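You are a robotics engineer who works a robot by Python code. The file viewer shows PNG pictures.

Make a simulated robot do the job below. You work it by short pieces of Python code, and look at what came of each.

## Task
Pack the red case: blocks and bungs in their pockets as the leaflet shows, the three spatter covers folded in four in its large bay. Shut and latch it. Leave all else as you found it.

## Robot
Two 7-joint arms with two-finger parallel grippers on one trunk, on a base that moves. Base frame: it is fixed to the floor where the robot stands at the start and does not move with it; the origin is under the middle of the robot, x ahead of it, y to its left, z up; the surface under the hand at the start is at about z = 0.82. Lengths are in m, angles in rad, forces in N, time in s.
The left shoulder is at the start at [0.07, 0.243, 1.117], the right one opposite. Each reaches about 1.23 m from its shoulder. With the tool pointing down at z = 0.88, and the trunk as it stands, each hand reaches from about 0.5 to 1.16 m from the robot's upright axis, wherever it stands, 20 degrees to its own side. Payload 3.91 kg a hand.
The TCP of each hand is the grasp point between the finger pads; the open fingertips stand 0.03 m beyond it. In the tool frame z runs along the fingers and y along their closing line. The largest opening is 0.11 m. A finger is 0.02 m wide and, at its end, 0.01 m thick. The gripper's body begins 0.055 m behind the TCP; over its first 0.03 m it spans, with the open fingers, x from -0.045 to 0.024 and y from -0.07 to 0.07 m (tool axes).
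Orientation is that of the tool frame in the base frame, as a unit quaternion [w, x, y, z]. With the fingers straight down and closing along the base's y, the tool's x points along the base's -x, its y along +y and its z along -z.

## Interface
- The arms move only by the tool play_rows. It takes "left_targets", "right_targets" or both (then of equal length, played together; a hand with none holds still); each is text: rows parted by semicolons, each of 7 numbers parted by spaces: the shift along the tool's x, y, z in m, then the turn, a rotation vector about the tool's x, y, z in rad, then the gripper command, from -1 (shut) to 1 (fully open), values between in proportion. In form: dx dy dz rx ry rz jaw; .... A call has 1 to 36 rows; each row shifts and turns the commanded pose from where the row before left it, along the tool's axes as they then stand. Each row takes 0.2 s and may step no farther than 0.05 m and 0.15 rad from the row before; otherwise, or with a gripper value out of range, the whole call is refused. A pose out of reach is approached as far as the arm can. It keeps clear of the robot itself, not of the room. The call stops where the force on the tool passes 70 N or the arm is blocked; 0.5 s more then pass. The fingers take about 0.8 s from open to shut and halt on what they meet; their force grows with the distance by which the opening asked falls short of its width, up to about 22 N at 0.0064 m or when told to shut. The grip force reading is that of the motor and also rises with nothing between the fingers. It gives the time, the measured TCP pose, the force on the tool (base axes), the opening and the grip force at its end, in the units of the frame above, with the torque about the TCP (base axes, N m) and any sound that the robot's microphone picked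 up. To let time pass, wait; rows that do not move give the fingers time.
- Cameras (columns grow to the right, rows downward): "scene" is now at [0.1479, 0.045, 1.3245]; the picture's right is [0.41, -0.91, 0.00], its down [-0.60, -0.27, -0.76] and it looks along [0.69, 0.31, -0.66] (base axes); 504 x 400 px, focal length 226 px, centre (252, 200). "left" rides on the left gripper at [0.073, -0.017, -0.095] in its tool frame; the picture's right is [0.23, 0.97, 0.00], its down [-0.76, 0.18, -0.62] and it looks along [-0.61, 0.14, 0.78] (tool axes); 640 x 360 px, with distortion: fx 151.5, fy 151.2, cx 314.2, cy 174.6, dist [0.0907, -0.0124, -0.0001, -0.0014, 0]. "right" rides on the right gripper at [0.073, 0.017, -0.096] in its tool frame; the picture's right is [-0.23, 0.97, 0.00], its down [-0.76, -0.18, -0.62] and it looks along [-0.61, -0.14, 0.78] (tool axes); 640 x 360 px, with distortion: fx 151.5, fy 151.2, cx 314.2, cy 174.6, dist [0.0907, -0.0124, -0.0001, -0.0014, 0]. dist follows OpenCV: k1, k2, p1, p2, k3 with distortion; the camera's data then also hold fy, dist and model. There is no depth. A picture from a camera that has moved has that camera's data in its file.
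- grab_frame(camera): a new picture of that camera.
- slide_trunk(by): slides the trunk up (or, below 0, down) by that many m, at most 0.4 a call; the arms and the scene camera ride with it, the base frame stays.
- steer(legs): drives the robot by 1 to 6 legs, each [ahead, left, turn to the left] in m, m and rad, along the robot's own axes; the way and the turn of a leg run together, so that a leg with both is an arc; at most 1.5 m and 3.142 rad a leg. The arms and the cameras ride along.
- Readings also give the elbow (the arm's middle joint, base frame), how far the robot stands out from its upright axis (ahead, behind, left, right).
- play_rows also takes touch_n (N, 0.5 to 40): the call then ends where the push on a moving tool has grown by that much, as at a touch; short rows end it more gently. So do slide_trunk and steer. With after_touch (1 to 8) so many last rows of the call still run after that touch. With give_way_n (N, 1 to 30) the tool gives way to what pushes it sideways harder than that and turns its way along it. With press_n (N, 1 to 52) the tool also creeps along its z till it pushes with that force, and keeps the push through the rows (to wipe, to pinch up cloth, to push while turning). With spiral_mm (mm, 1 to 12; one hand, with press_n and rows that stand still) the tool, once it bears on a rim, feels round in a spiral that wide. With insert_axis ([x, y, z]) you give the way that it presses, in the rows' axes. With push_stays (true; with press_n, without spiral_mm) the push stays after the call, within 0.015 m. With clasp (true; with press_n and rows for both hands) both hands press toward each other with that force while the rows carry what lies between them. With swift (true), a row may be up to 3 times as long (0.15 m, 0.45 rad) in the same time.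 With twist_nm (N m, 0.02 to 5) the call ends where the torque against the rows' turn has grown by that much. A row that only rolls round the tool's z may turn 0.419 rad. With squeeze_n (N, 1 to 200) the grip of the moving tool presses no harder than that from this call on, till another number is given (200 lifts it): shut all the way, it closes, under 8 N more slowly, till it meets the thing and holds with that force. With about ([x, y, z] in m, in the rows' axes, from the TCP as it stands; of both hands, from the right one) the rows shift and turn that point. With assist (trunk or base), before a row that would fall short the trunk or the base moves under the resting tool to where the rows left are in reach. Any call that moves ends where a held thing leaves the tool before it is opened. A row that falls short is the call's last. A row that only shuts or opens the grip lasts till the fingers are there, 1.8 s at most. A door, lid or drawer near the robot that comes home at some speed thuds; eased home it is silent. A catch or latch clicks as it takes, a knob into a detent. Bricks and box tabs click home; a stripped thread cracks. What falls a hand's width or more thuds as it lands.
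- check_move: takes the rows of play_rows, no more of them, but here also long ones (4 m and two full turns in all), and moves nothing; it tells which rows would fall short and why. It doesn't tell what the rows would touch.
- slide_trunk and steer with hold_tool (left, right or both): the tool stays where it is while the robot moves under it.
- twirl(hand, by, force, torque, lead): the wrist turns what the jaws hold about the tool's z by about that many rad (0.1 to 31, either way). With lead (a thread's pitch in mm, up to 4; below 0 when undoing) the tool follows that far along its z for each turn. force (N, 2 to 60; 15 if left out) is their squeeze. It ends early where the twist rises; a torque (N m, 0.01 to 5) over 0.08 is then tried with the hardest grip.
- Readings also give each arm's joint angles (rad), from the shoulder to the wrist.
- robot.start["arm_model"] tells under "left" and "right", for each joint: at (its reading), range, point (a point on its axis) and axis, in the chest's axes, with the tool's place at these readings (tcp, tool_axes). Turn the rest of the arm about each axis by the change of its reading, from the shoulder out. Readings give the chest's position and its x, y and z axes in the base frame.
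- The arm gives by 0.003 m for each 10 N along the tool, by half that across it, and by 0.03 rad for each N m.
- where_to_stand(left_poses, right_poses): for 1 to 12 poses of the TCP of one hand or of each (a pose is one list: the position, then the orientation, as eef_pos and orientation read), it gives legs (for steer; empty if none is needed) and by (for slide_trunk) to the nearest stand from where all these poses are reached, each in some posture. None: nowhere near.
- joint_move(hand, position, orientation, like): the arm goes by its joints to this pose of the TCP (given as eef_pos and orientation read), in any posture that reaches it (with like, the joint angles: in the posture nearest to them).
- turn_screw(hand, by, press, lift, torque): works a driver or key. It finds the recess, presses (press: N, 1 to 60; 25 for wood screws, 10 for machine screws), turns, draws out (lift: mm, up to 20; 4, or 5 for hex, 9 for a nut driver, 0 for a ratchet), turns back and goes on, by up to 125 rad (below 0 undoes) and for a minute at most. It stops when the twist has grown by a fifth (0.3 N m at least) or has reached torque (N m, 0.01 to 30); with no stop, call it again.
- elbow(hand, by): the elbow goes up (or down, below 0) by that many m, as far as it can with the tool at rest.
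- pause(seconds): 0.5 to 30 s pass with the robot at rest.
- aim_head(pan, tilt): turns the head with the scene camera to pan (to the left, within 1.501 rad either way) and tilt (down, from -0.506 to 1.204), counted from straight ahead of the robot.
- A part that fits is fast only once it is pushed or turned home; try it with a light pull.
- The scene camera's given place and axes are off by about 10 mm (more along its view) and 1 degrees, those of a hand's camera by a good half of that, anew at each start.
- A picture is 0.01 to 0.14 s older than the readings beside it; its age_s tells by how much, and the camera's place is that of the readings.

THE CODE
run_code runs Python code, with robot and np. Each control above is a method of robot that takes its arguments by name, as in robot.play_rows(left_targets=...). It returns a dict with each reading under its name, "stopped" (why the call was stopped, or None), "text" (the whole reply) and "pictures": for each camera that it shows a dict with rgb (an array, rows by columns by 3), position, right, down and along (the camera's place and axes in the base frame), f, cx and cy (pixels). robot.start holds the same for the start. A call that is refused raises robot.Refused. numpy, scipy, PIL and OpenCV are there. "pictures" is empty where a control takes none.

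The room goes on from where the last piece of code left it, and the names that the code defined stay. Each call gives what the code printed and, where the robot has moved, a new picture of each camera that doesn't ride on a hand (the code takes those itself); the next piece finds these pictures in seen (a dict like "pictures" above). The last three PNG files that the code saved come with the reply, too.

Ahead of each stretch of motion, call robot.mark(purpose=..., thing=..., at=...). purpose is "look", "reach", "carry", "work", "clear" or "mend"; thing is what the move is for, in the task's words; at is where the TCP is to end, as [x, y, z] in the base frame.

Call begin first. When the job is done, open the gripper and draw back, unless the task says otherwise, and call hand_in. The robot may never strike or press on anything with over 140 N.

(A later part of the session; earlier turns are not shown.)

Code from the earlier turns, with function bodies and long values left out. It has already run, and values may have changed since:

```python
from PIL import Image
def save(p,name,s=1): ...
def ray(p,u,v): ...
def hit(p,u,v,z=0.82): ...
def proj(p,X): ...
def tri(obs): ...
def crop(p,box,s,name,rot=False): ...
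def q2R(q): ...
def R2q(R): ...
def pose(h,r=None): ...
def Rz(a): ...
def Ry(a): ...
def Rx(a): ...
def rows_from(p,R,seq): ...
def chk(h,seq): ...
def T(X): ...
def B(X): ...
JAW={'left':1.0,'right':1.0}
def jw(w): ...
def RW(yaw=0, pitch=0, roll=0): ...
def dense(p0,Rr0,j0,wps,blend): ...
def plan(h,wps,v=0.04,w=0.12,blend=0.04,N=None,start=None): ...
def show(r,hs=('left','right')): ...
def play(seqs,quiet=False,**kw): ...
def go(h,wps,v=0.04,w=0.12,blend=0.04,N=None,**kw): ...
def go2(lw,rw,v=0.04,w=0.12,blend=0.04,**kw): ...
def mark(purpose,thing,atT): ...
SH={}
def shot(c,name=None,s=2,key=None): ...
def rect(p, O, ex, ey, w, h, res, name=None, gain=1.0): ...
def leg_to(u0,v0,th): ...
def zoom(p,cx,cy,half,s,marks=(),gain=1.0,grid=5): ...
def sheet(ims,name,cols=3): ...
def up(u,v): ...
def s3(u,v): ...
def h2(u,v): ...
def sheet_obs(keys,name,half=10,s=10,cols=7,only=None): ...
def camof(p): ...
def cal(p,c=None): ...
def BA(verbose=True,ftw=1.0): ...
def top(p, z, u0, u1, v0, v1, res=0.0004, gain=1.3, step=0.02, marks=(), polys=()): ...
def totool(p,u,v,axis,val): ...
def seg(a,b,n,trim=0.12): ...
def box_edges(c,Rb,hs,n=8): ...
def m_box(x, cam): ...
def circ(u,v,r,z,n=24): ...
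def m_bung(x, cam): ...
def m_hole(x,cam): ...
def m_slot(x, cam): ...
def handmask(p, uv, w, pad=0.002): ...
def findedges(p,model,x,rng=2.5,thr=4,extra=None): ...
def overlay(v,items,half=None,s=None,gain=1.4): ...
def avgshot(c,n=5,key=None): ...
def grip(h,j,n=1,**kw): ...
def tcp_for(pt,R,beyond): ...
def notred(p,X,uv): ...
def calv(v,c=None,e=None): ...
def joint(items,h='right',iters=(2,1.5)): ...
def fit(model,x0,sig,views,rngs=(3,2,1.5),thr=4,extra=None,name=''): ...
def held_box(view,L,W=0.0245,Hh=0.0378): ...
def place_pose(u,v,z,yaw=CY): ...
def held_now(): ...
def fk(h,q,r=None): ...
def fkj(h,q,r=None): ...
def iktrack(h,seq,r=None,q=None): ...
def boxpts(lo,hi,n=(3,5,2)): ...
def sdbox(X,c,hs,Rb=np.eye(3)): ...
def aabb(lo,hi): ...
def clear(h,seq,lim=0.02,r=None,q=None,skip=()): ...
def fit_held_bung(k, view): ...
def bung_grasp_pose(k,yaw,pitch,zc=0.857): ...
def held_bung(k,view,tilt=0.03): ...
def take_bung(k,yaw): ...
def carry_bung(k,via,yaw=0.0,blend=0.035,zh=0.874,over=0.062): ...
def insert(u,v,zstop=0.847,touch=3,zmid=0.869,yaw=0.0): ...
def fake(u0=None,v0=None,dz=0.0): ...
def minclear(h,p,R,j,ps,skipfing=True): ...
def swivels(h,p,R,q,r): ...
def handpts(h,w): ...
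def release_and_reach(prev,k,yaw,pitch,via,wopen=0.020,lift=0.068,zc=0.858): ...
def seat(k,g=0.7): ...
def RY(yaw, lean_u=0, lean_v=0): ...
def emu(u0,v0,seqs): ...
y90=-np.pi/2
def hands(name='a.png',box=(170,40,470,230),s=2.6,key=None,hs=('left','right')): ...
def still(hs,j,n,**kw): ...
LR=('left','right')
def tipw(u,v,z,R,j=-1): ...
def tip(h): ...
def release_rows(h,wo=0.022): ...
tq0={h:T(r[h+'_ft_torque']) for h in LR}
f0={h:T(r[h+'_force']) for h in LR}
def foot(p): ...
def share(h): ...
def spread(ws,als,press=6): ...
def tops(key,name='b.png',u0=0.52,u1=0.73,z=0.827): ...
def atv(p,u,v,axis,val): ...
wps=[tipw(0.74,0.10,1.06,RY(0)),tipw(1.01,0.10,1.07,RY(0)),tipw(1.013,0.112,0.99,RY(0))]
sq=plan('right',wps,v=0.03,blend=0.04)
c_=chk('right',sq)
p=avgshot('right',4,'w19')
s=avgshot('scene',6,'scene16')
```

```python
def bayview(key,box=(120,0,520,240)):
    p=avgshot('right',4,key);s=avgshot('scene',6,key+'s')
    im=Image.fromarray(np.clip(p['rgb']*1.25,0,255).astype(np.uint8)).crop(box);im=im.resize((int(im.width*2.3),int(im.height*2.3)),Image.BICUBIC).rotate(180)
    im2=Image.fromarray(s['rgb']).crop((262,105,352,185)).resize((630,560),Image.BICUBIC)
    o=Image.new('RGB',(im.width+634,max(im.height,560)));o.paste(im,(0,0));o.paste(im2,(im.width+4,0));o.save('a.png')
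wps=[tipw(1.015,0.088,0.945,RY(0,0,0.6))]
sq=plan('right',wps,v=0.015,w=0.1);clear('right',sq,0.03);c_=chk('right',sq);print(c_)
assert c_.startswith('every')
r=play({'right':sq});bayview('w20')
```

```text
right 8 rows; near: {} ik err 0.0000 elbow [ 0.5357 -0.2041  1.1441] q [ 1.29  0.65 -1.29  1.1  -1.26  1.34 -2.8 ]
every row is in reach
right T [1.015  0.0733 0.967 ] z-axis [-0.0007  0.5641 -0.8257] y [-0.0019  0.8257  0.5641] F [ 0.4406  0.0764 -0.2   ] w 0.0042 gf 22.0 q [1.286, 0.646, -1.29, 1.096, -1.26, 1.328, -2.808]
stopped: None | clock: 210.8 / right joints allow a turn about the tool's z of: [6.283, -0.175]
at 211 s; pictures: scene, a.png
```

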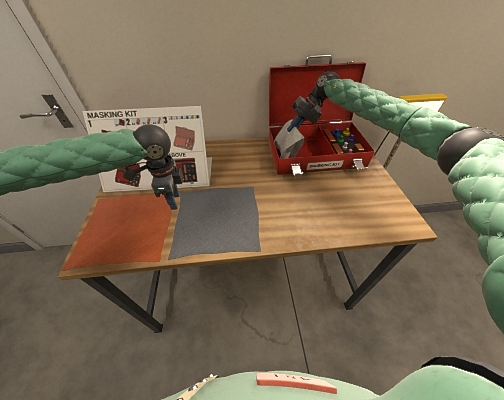

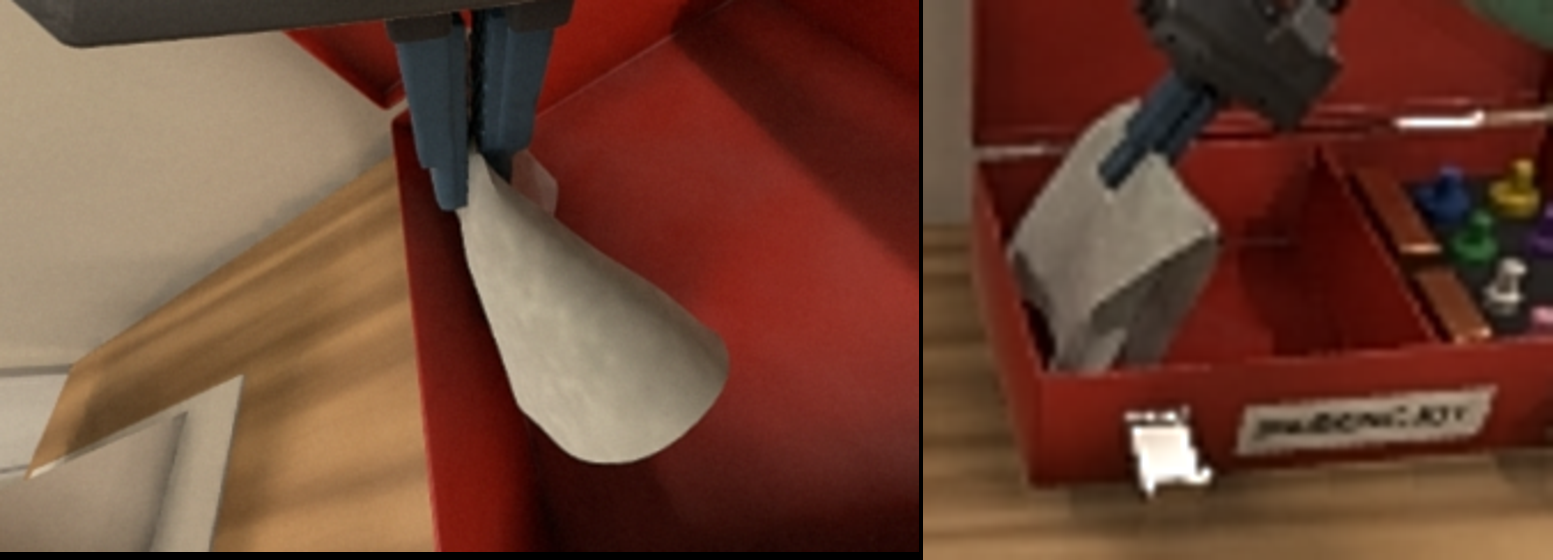

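```python
wps=[tipw(1.015,0.048,0.908,RY(0,0,0.6)),tipw(1.015,0.012,0.863,RY(0,0,0.45))]
sq=plan('right',wps,v=0.014,w=0.1);clear('right',sq,0.03);c_=chk('right',sq);print(c_)
assert c_.startswith('every')
r=play({'right':sq});bayview('w21')
```

```text
right 10 rows; near: {('body', 'c_div'): (0.0099, 9)} ik err 0.0001 elbow [ 0.5275 -0.2104  1.1316] q [ 1.26  0.66 -1.36  1.01 -1.36  1.32 -2.9 ]
every row is in reach
right T [1.0152 0.0007 0.8877] z-axis [-0.001   0.4391 -0.8984] y [-0.0023  0.8984  0.4391] F [ 0.5652  0.1434 -0.2   ] w 0.0042 gf 22.0 q [1.251, 0.658, -1.346, 1.005, -1.358, 1.323, -2.904]
stopped: None | clock: 213.6 / right joints allow a turn about the tool's z of: [5.934, 0.0]
at 214 s; pictures: scene, a.png
```

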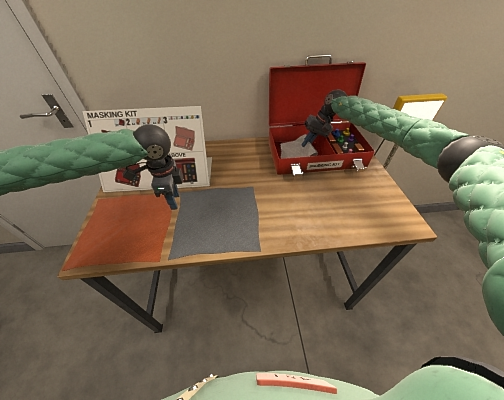

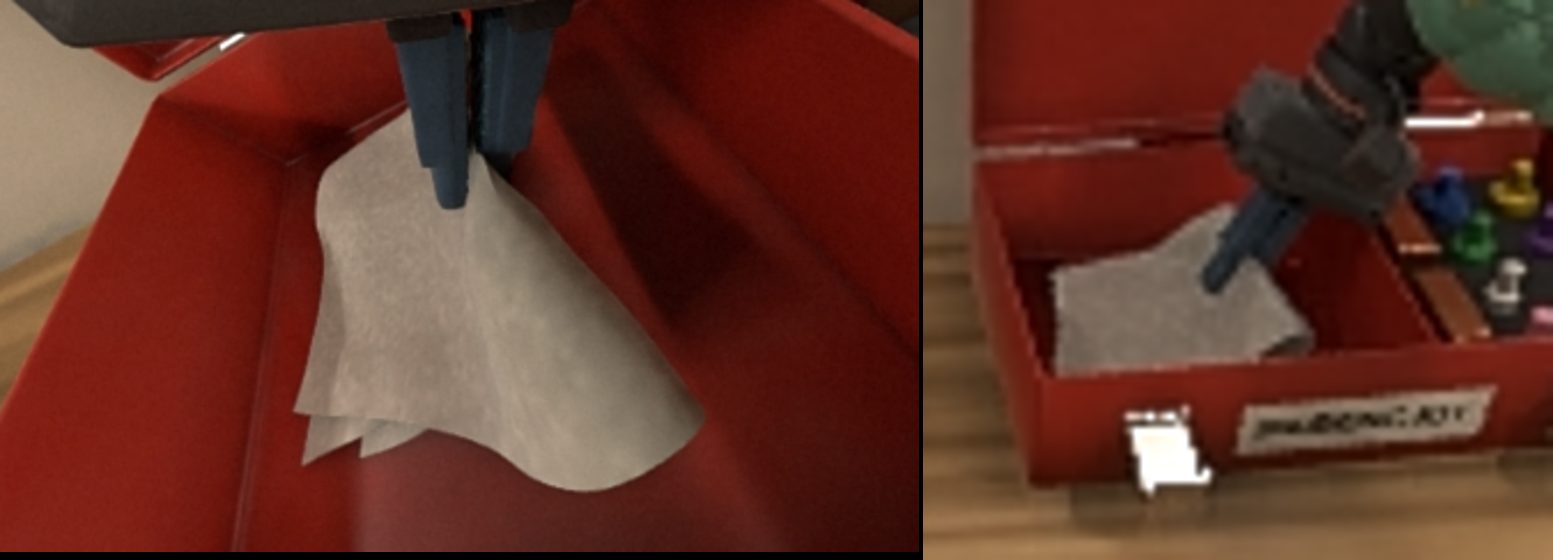

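```python
im0=top(SH['w21'],0.83,0.87,1.13,-0.09,0.17,0.0004,1.5,0.02)
mark('clear','white spatter cover',[0.98,0.02,0.99])
tp,tR=pose('right');z=tR[:,2]
sq=[(tp+[0,0,0.001],tR,jw(0.02)),(tp+[0,0,0.003],tR,jw(0.035)),(tp+[0,0,0.004],tR,jw(0.035))]
JAW['right']=jw(0.035)
sq+=plan('right',[tipw(1.015,-0.018,0.91,RY(0,0,0.42),jw(0.04)),tipw(0.98,0.02,0.97,RY(-0.1,0.0,0.1),jw(0.06))],v=0.025,blend=0.02,start=sq[-1][:2])
clear('right',sq,0.02);c_=chk('right',sq);print(c_)
assert c_.startswith('every')
r=play({'right':sq});bayview('w22')
sheet([im0,top(SH['w22'],0.83,0.87,1.13,-0.09,0.17,0.0004,1.5,0.02)],'b.png',2)
```

```text
right 10 rows; near: {('body', 'c_div'): (0.0106, 0)} ik err 0.0001 elbow [ 0.5278 -0.2335  1.2102] q [ 1.44  0.71 -1.49  1.27 -1.58  1.49 -2.5 ]
every row is in reach
right T [0.9801 0.0169 0.9969] z-axis [ 0.0033  0.0991 -0.9951] y [0.0971 0.9903 0.099 ] F [-0.4213  0.3355 -0.6   ] w 0.0602 gf 0.1 q [1.445, 0.716, -1.492, 1.274, -1.581, 1.475, -2.503]
stopped: None | clock: 216.3 / right joints allow a turn about the tool's z of: [5.411, -0.349]
at 216 s; pictures: scene, a.png, b.png
```

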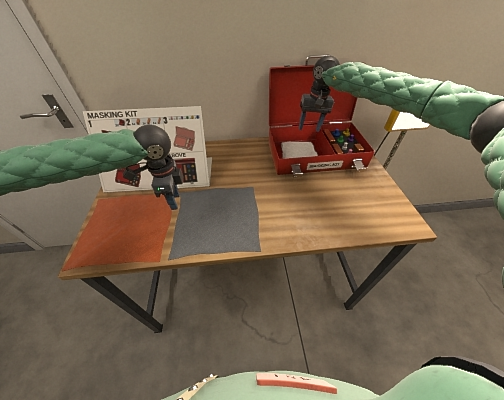

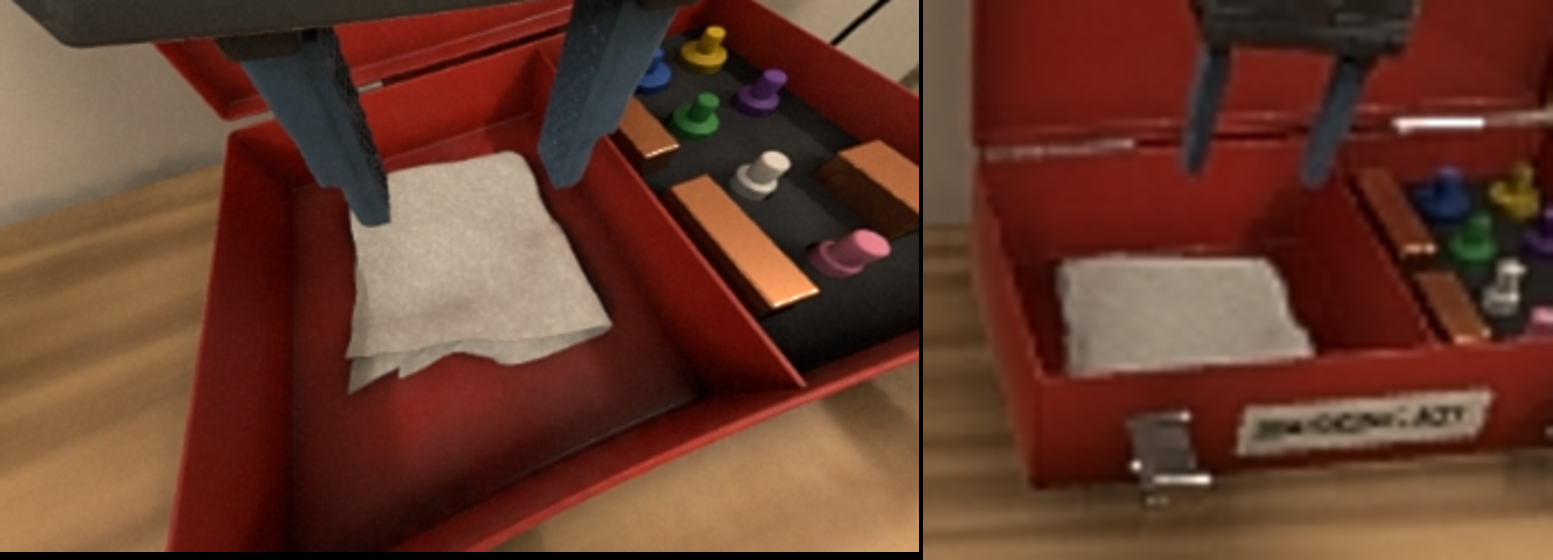

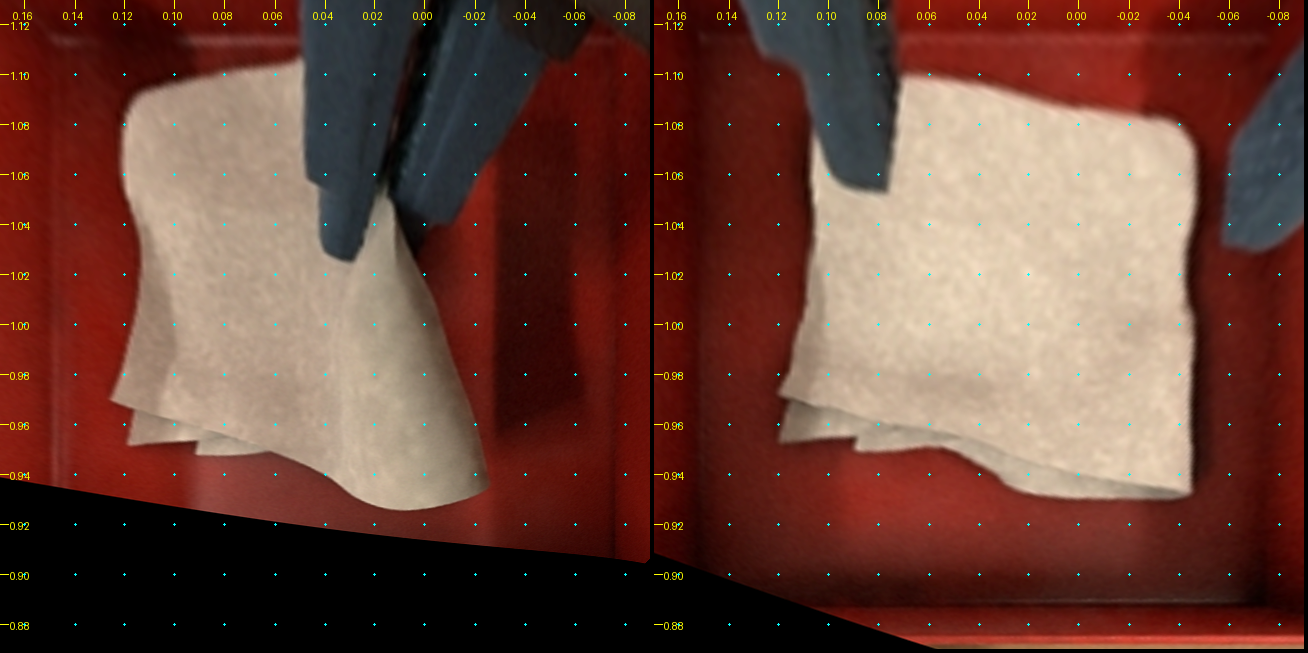

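```python
im0=top(SH['w22s'],0.825,0.50,0.86,0.22,0.60,0.0006,1.2,0.02)
W4=0.044
gl=np.array([0.681,0.529]);gr=np.array([0.679,0.287])
lw=[tipw(*gl,0.88,RY(y90),jw(W4)),tipw(*gl,0.831,RY(y90),jw(W4))]
rw=[tipw(0.80,0.17,0.97,RY(-0.8),jw(W4)),tipw(*gr,0.90,RY(y90),jw(W4)),tipw(*gr,0.831,RY(y90),jw(W4))]
sr=plan('right',rw,blend=[0.08,0.03]);sl=plan('left',lw,v=0.03,blend=0.02)
sl=[(pose('left')[0],pose('left')[1],JAW['left'])]*(len(sr)-len(sl))+sl
clear('right',sr,0.02)
c_=robot.check_move(left_targets=rows_from(*pose('left'),sl),right_targets=rows_from(*pose('right'),sr))['text'];print(c_)
assert c_.startswith('every')
mark('reach','grey spatter cover',[*gr,0.852])
r=play({'left':sl,'right':sr})
for h in LR: tq0[h]=T(r[h+'_ft_torque']);f0[h]=T(r[h+'_force'])
for h in LR: avgshot(h,3,'g1_'+h)
sheet([im0,top(SH['g1_left'],0.825,0.50,0.86,0.42,0.62,0.0006,1.5,0.02,polys=foot(SH['g1_left'])),top(SH['g1_right'],0.825,0.50,0.86,0.22,0.42,0.0006,1.5,0.02,polys=foot(SH['g1_right']))],'a.png',3)
```

```text
right 16 rows; near: {('fing', 'table'): (0.0079, 15)} ik err 0.0000 elbow [ 0.5349 -0.193   1.1196] q [ 1.26  0.62 -1.62  1.97 -1.9   1.46 -0.21]
every row is in reach
left T [0.6819 0.5274 0.8587] z-axis [ 0.  0. -1.] y [1.     0.0018 0.    ] F [0.2203 0.0382 0.6   ] w 0.0441 gf 0.1 q [1.26, 0.869, -1.623, 2.032, 1.25, -1.401, -0.365]
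right T [0.6803 0.2883 0.8591] z-axis [-0.0032 -0.0024 -1.    ] y [ 1.      0.0018 -0.0032] F [-1.0628  0.6327 -0.6   ] w 0.0434 gf 0.0 q [1.253, 0.621, -1.613, 1.963, -1.904, 1.464, -0.215]
stopped: None | clock: 220.6 / left joints allow a turn about the tool's z of: [2.618, -3.491] / right joints allow a turn about the tool's z of: [3.491, -2.793]
at 221 s; pictures: scene, a.png
```

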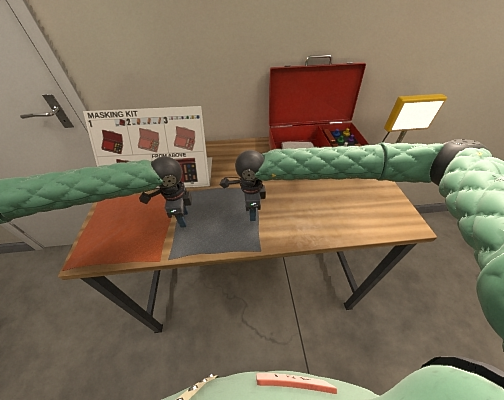

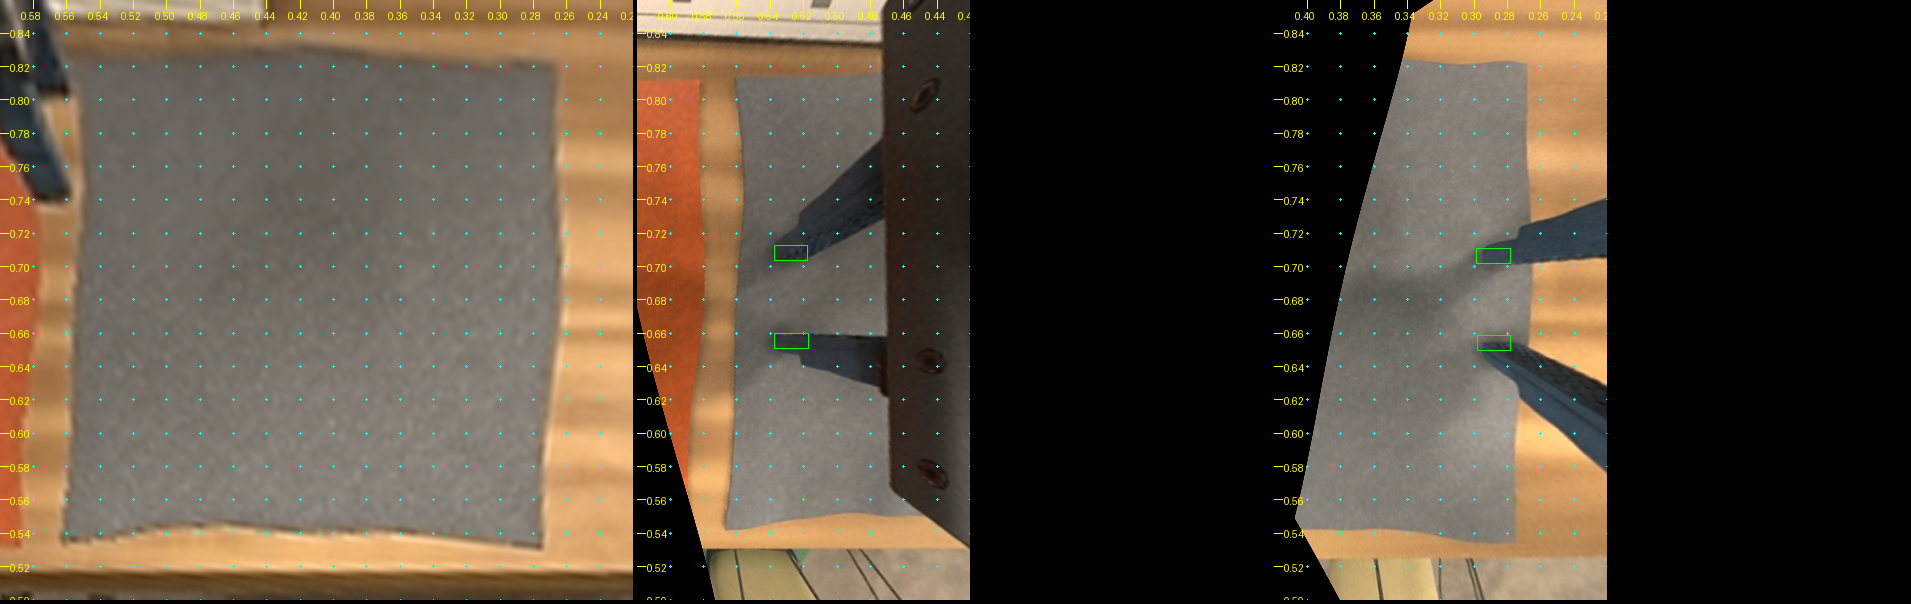

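```python
def press_pinch(hs,shift,press,n=6):
    sq={}
    for h in hs:
        tp,tR=pose(h);sq[h]=[(tp+B(shift[h]),tR,JAW[h])]*n
    r=play(sq,quiet=True,press_n=press)
    for h in hs: print(h,share(h))
    return still(hs,-1,1,press_n=press)
mark('work','grey spatter cover',[*gr,0.852])
r=press_pinch(LR,{'left':[-0.002,0,-0.004],'right':[-0.002,0,-0.004]},12)
hands(key='g2',box=(140,10,500,230),s=2.15)
```

```text
left tip [0.6802 0.5277 0.8241] F [-1.6  1.1 12.8] centre of load du 0.0040 dv 0.0073
right tip [0.6775 0.2881 0.8241] F [-0.8 -0.6 11.9] centre of load du -0.0078 dv -0.0017
left T [0.6808 0.5272 0.8515] z-axis [-0.0016 -0.0012 -1.    ] y [ 1.      0.0018 -0.0016] F [ 2.5193  0.3913 10.9   ] w 0.0024 gf 22.4 q [1.246, 0.866, -1.621, 2.023, 1.243, -1.396, -0.37]
right T [0.6782 0.2883 0.8515] z-axis [-0.0032 -0.0024 -1.    ] y [ 1.     -0.0038 -0.0032] F [-2.4423  0.212  12.7   ] w 0.0053 gf 4.8 q [1.241, 0.62, -1.614, 1.957, -1.915, 1.457, -0.213]
stopped: None | clock: 227.2 / left joints allow a turn about the tool's z of: [2.618, -3.491] / right joints allow a turn about the tool's z of: [3.491, -2.793]
at 227 s; pictures: scene, a.png
```

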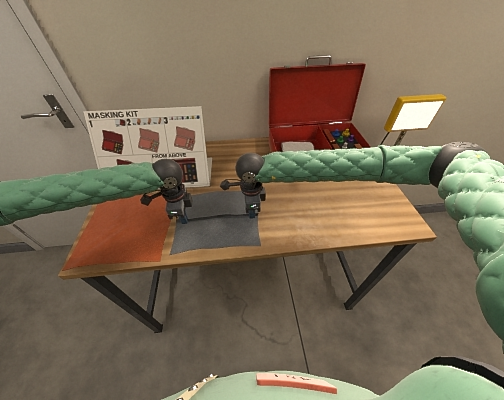

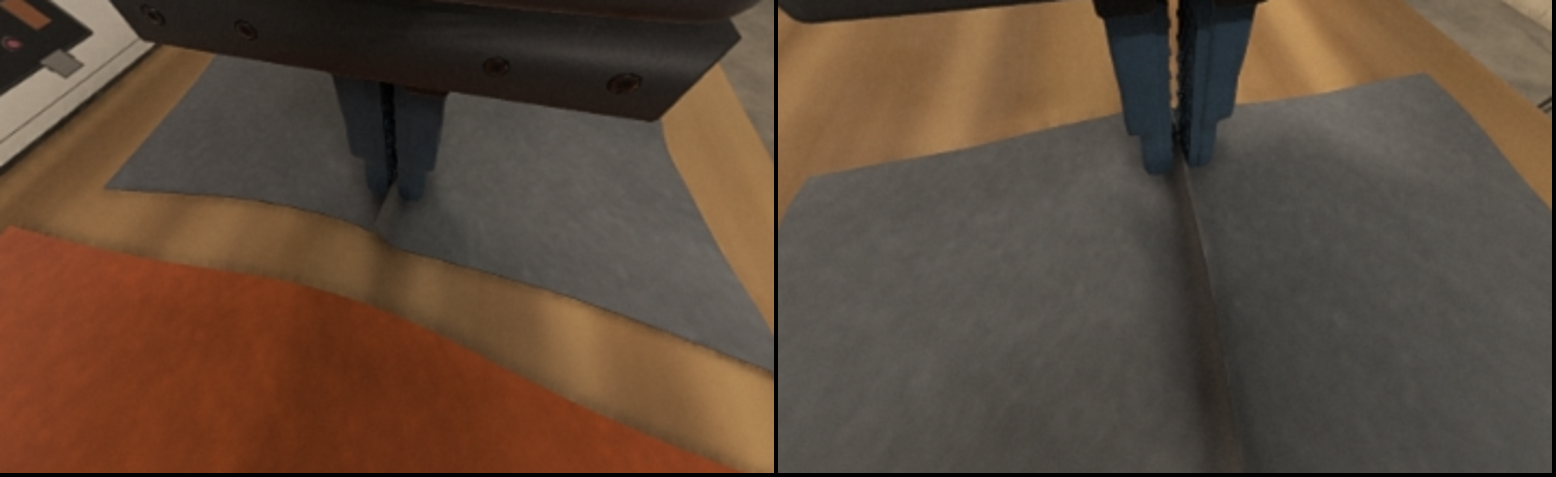

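```python
tl,tr_=tip('left'),tip('right')
def both(path,vl,vr): 
    return [[tipw(u,vv+dv,z,RY(y90,a)) for (u,dv,z,a) in path] for vv in(vl,vr)]
lw,rw=both([(0.695,0,0.90,0.0),(0.725,0,0.975,0.2),(0.722,0,0.962,0.55)],tl[1],tr_[1])
r=go2(lw,rw,v=0.025,w=0.1,blend=0.02)
hands(key='g3',box=(120,0,520,260),s=1.95)
s=avgshot('scene',5,'g3s');crop(s,(150,150,290,270),7,'b.png')
```

```text
left T [0.707  0.5279 0.9807] z-axis [ 0.522  -0.0056 -0.8529] y [0.8529 0.     0.522 ] F [ 0.1915 -0.0576  0.3   ] w 0.0024 gf 22.2 q [1.342, 0.951, -1.578, 2.257, 0.796, -1.381, -0.178]
right T [0.7071 0.2885 0.9795] z-axis [ 0.5237 -0.0018 -0.8519] y [ 0.8519 -0.0011  0.5237] F [-0.0376  1.2644 -0.3   ] w 0.0028 gf 22.3 q [1.374, 0.665, -1.614, 2.18, -2.354, 1.503, -0.021]
stopped: None | clock: 230.3 / left joints allow a turn about the tool's z of: [3.316, -4.538] / right joints allow a turn about the tool's z of: [3.665, -3.491]
at 231 s; pictures: scene, a.png, b.png
```

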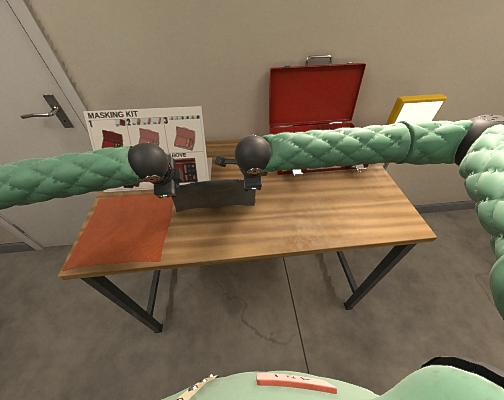

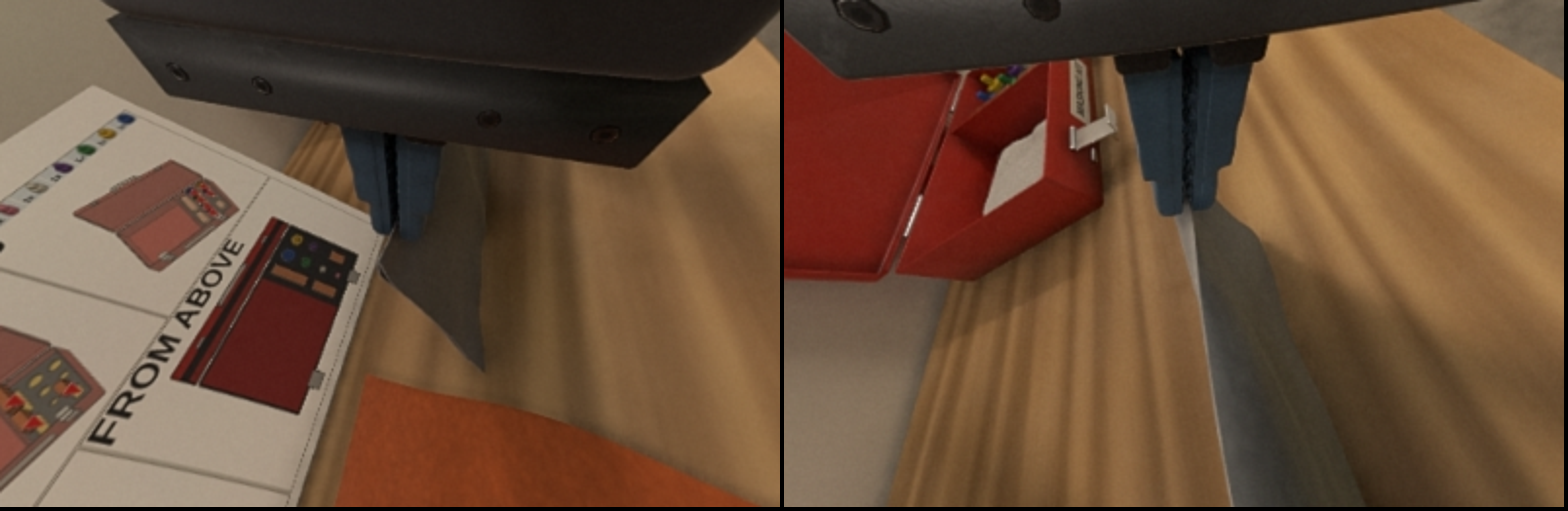

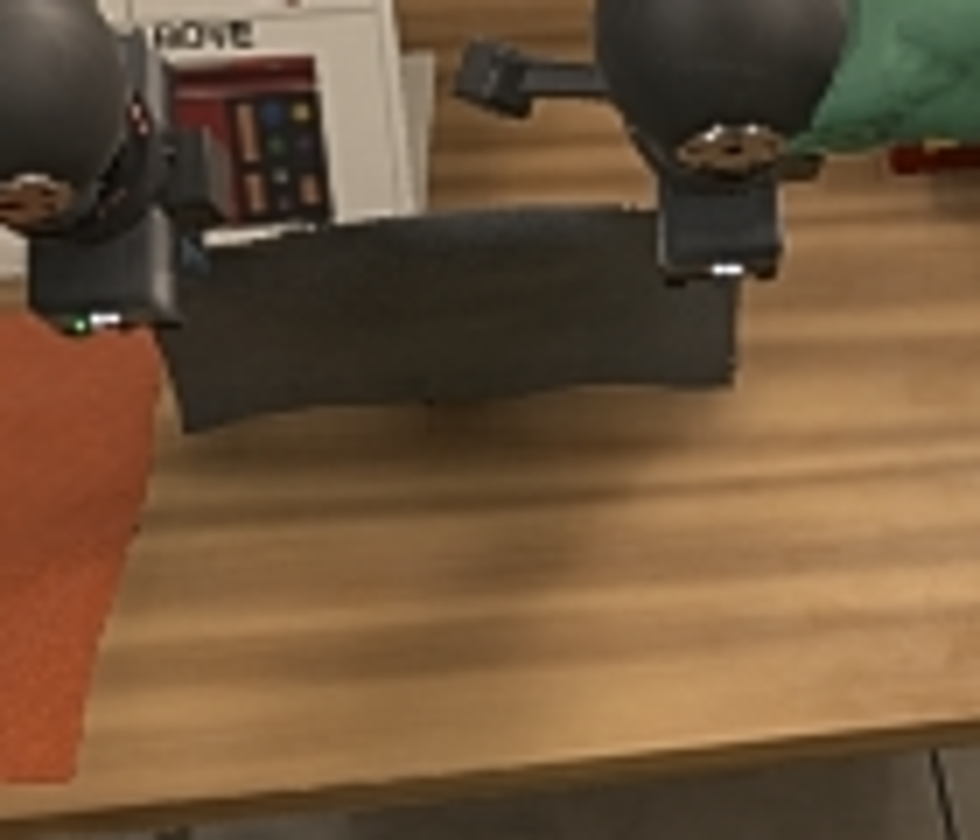

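```python
lw,rw=both([(0.685,0,0.925,0.55),(0.648,0,0.885,0.55),(0.615,0,0.842,0.55)],tl[1],tr_[1])
sl=plan('left',lw,v=0.02);sr=plan('right',rw,v=0.02,N=len(sl))
def chk2(sl,sr):
    n=max(len(sl),len(sr));sl=sl+[sl[-1]]*(n-len(sl));sr=sr+[sr[-1]]*(n-len(sr))
    c_=robot.check_move(left_targets=rows_from(*pose('left'),sl),right_targets=rows_from(*pose('right'),sr))['text'];print(c_);return c_.startswith('every')
assert chk2(sl,sr)
r=play({'left':sl,'right':sr})
hands(key='g4',box=(120,0,520,260),s=1.95)
```

```text
every row is in reach
left T [0.6003 0.5273 0.8651] z-axis [ 0.5231  0.0017 -0.8523] y [ 0.8522 -0.0049  0.5231] F [ 0.2967 -0.4024  0.7   ] w 0.0024 gf 22.2 q [1.15, 0.977, -1.702, 2.372, 0.49, -1.386, -0.016]
right T [0.6005 0.2882 0.866 ] z-axis [ 0.5237 -0.0018 -0.8519] y [ 0.8519 -0.0011  0.5237] F [-0.1528  0.8813  0.3   ] w 0.0028 gf 21.8 q [1.206, 0.665, -1.751, 2.293, -2.613, 1.538, 0.141]
stopped: None | clock: 233.7 / left joints allow a turn about the tool's z of: [3.491, -4.538] / right joints allow a turn about the tool's z of: [3.316, -3.84]
at 234 s; pictures: scene, a.png
```

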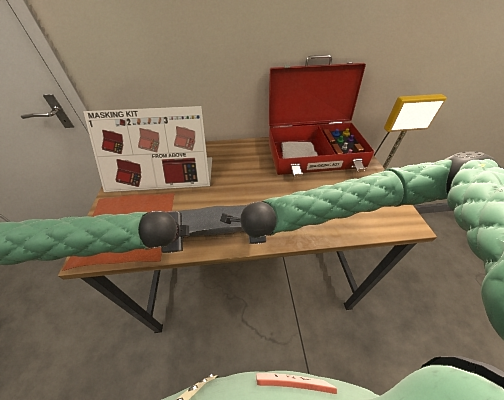

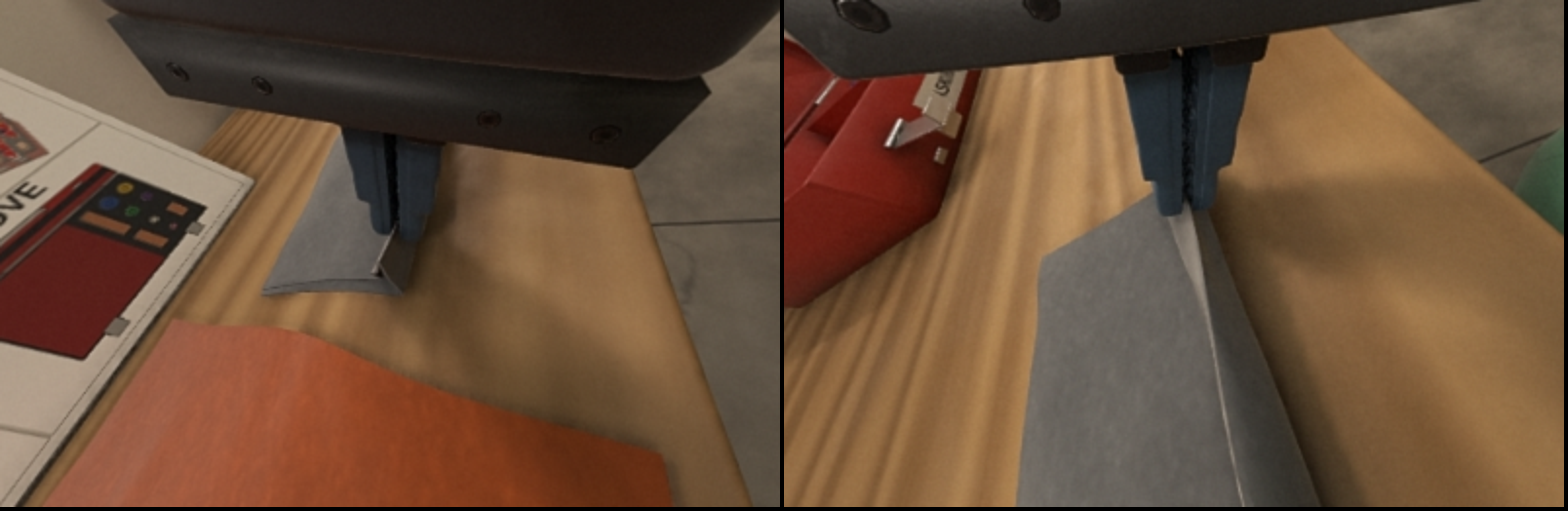

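```python
lw,rw=both([(0.588,0,0.844,0.55)],tl[1],tr_[1])
sl=plan('left',lw,v=0.015);sr=plan('right',rw,v=0.015,N=len(sl))
assert chk2(sl,sr)
r=play({'left':sl,'right':sr})
hands(key='g5',box=(160,20,480,230),s=2.4)
```

```text
every row is in reach
left T [0.5738 0.5267 0.8675] z-axis [ 0.5205  0.0044 -0.8538] y [0.8538 0.003  0.5205] F [ 0.5746 -0.1727  0.3   ] w 0.0024 gf 22.0 q [1.127, 0.986, -1.705, 2.421, 0.464, -1.422, 0.016]
right T [0.5744 0.2876 0.8671] z-axis [ 0.5237 -0.0018 -0.8519] y [ 0.8519 -0.0011  0.5237] F [ 0.1633  0.8907 -0.3   ] w 0.0028 gf 22.5 q [1.189, 0.665, -1.759, 2.339, -2.637, 1.576, 0.169]
stopped: None | clock: 234.8 / left joints allow a turn about the tool's z of: [3.491, -4.538] / right joints allow a turn about the tool's z of: [3.316, -3.84]
at 235 s; pictures: scene, a.png
```

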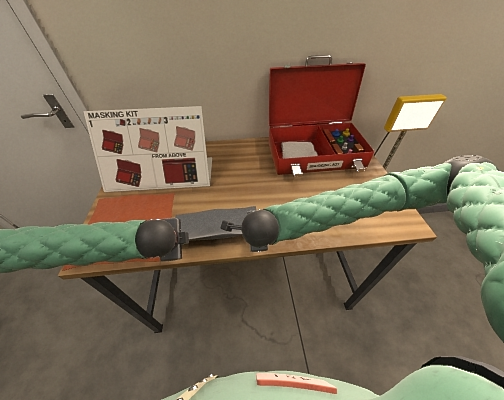

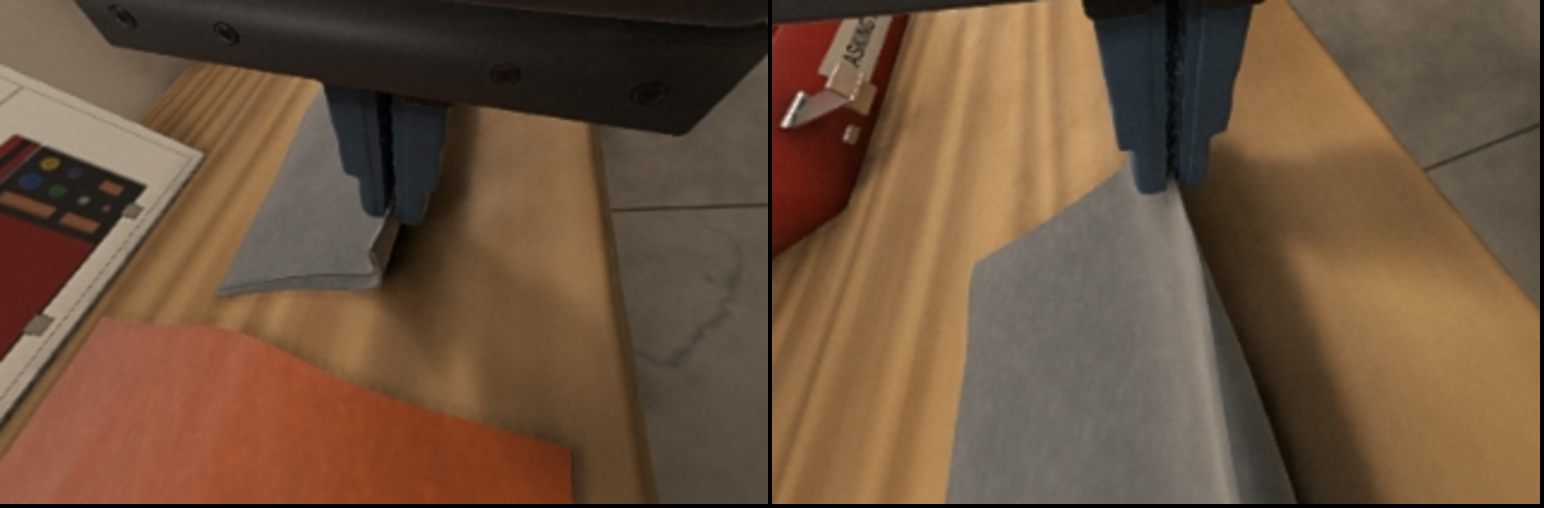

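```python
def release_fold(vl,vr,u,lnext,rnext):
    sl=release_rows('left',0.024);sr=release_rows('right',0.024)
    JAW['left']=JAW['right']=jw(0.024)
    sl+=plan('left',[tipw(u-0.018,vl,0.882,RY(y90,0.42),jw(0.03))]+lnext,v=0.035,w=0.12,blend=0.025,start=sl[-1][:2])
    sr+=plan('right',[tipw(u-0.018,vr,0.882,RY(y90,0.42),jw(0.03))]+rnext,v=0.035,w=0.12,blend=0.025,start=sr[-1][:2])
    assert chk2(sl,sr)
    return play({'left':sl,'right':sr})
mark('clear','grey spatter cover',[0.63,0.41,0.93])
r=release_fold(tl[1],tr_[1],0.588,[tipw(0.62,0.64,0.94,RY(y90,0.15),jw(W4)),tipw(0.68,0.842,0.94,RY(y90),jw(W4))],[tipw(0.595,0.32,0.92,RY(-1.0,0.15),jw(0.06)),tipw(0.63,0.408,0.895,RY(0),jw(0.10))])
p=avgshot('right',4,'g6');s=avgshot('scene',5,'g6s')
sheet([top(p,0.827,0.52,0.76,0.22,0.60,0.0005,1.7,0.02,polys=foot(p)),top(s,0.827,0.52,0.76,0.22,0.60,0.0005,1.3,0.02)],'a.png',2)
```

```text
every row is in reach
left T [0.6804 0.8428 0.9663] z-axis [ 0.0024 -0.0032 -1.    ] y [ 1.     -0.001   0.0024] F [ 0.1627 -0.1533  0.4   ] w 0.0444 gf 0.0 q [1.356, 1.36, -1.531, 1.984, 1.456, -1.426, -0.93]
right T [0.63   0.4082 0.923 ] z-axis [-0.0034  0.0045 -1.    ] y [-0.0071  1.      0.0046] F [-0.0476  0.5364 -0.5   ] w 0.1008 gf 0.0 q [1.442, 0.419, -1.728, 2.004, -1.772, 1.424, -1.548]
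stopped: None | clock: 239.4 / left joints allow a turn about the tool's z of: [1.92, -3.84] / right joints allow a turn about the tool's z of: [4.712, -1.396]
at 239 s; pictures: scene, a.png
```

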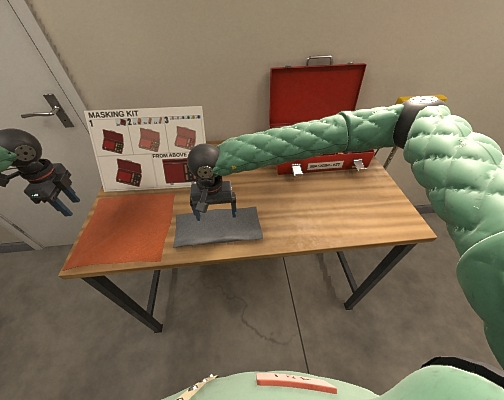

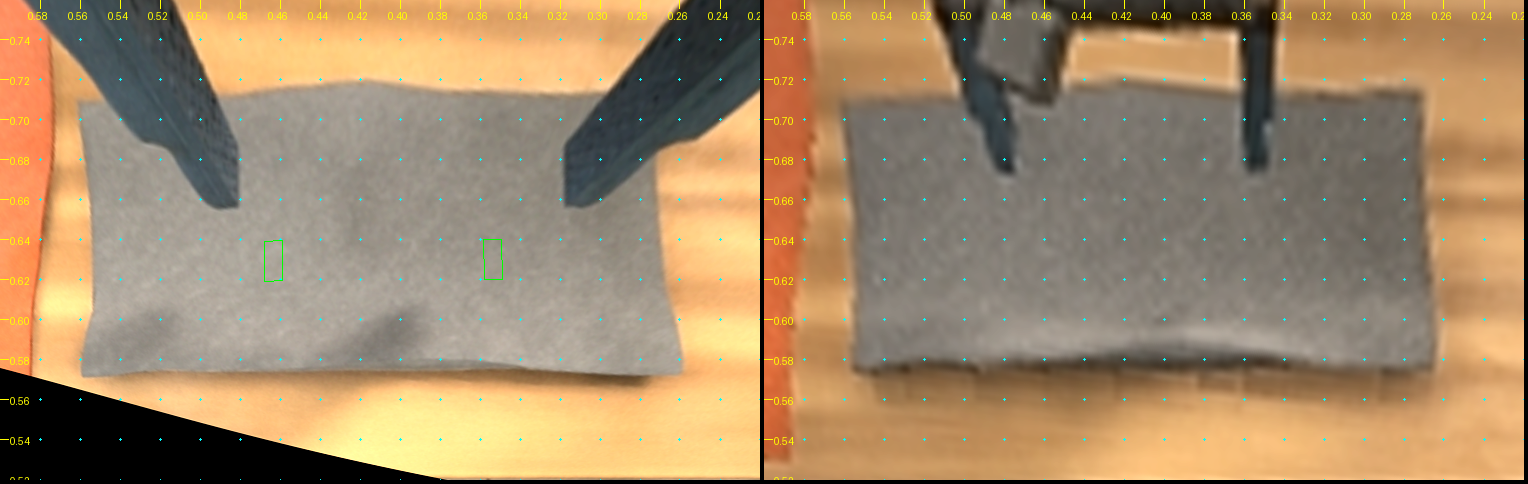

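```python
mark('reach','grey spatter cover',[0.636,0.411,0.852])
r=go('right',[tipw(0.636,0.411,0.831,RY(0),jw(0.10))],v=0.025)
tq0['right']=T(r['right_ft_torque']);f0['right']=T(r['right_force'])
mark('work','grey spatter cover',[0.636,0.411,0.852])
r=press_pinch(('right',),{'right':[0,0,-0.004]},20)
p=avgshot('right',3,'g7');s=avgshot('scene',5,'g7s')
q=dict(p);q['rgb']=np.clip(p['rgb']*1.5,0,255).astype(np.uint8);crop(q,(120,0,520,240),3,'a.png',True)
crop(s,(165,180,275,255),8,'b.png')
```

```text
right T [0.6357 0.4104 0.8575] z-axis [-0.0003 -0.002  -1.    ] y [ 0.0051  1.     -0.002 ] F [-0.7562  0.9582 -0.8   ] w 0.1008 gf 0.0 q [1.375, 0.4, -1.778, 1.943, -1.855, 1.375, -1.557]
stopped: None | clock: 240.9 / right joints allow a turn about the tool's z of: [4.887, -1.396]
right tip [0.6354 0.4113 0.8247] F [-1.4 -1.6 20.6] centre of load du -0.0008 dv 0.0049
right T [0.6361 0.4112 0.852 ] z-axis [ 0.0026  0.0037 -1.    ] y [0.0008 1.     0.0037] F [ 1.1592  0.3825 20.5   ] w 0.0129 gf 20.5 q [1.367, 0.398, -1.78, 1.936, -1.866, 1.367, -1.564]
stopped: None | clock: 245.2 / right joints allow a turn about the tool's z of: [4.887, -1.396]
at 245 s; pictures: scene, a.png, b.png
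```

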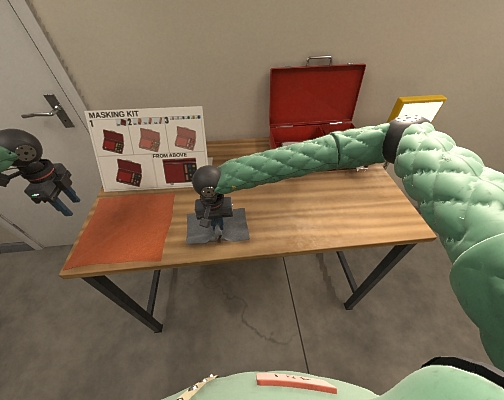

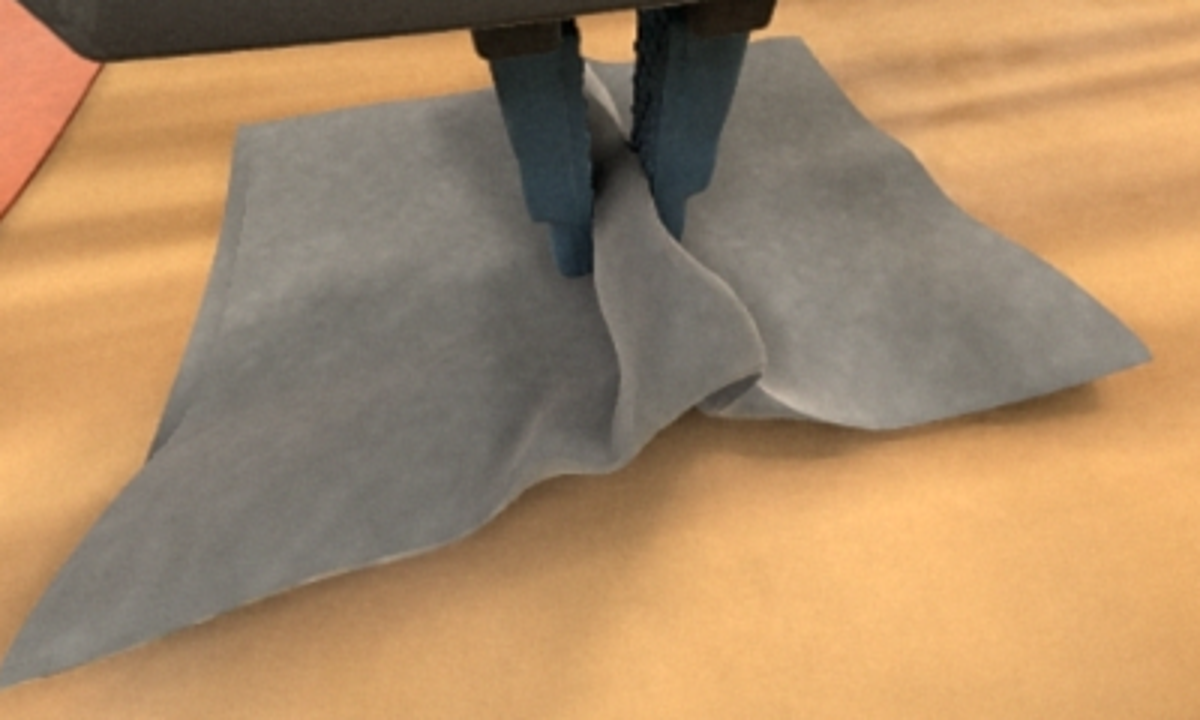

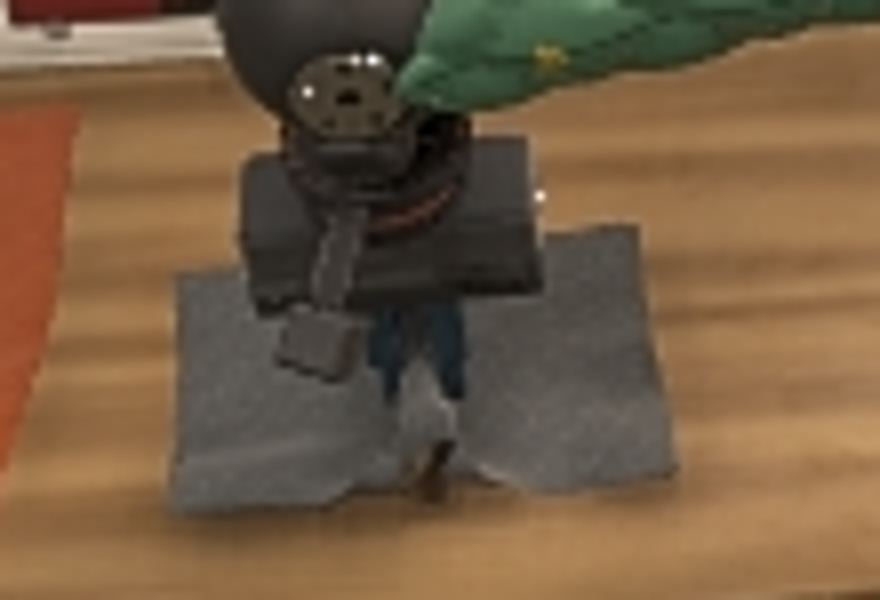

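```python
mark('carry','grey spatter cover',[0.99,0.0,0.895])
r=go('right',[tipw(0.637,0.411,0.885,RY(0))],v=0.018)
p=avgshot('right',3,'g8');s=avgshot('scene',5,'g8s')
q=dict(p);q['rgb']=np.clip(p['rgb']*1.5,0,255).astype(np.uint8);crop(q,(140,0,500,240),2.6,'a.png',True)
crop(s,(165,175,275,255),7,'b.png')
```

```text
right T [0.6366 0.4115 0.9041] z-axis [-0.0012 -0.0079 -1.    ] y [-0.0011  1.     -0.0079] F [-0.3637  0.527  -0.8   ] w 0.0126 gf 19.5 q [1.421, 0.405, -1.738, 1.974, -1.796, 1.422, -1.553]
stopped: None | clock: 247.3 / right joints allow a turn about the tool's z of: [4.712, -1.396]
at 247 s; pictures: scene, a.png, b.png
```

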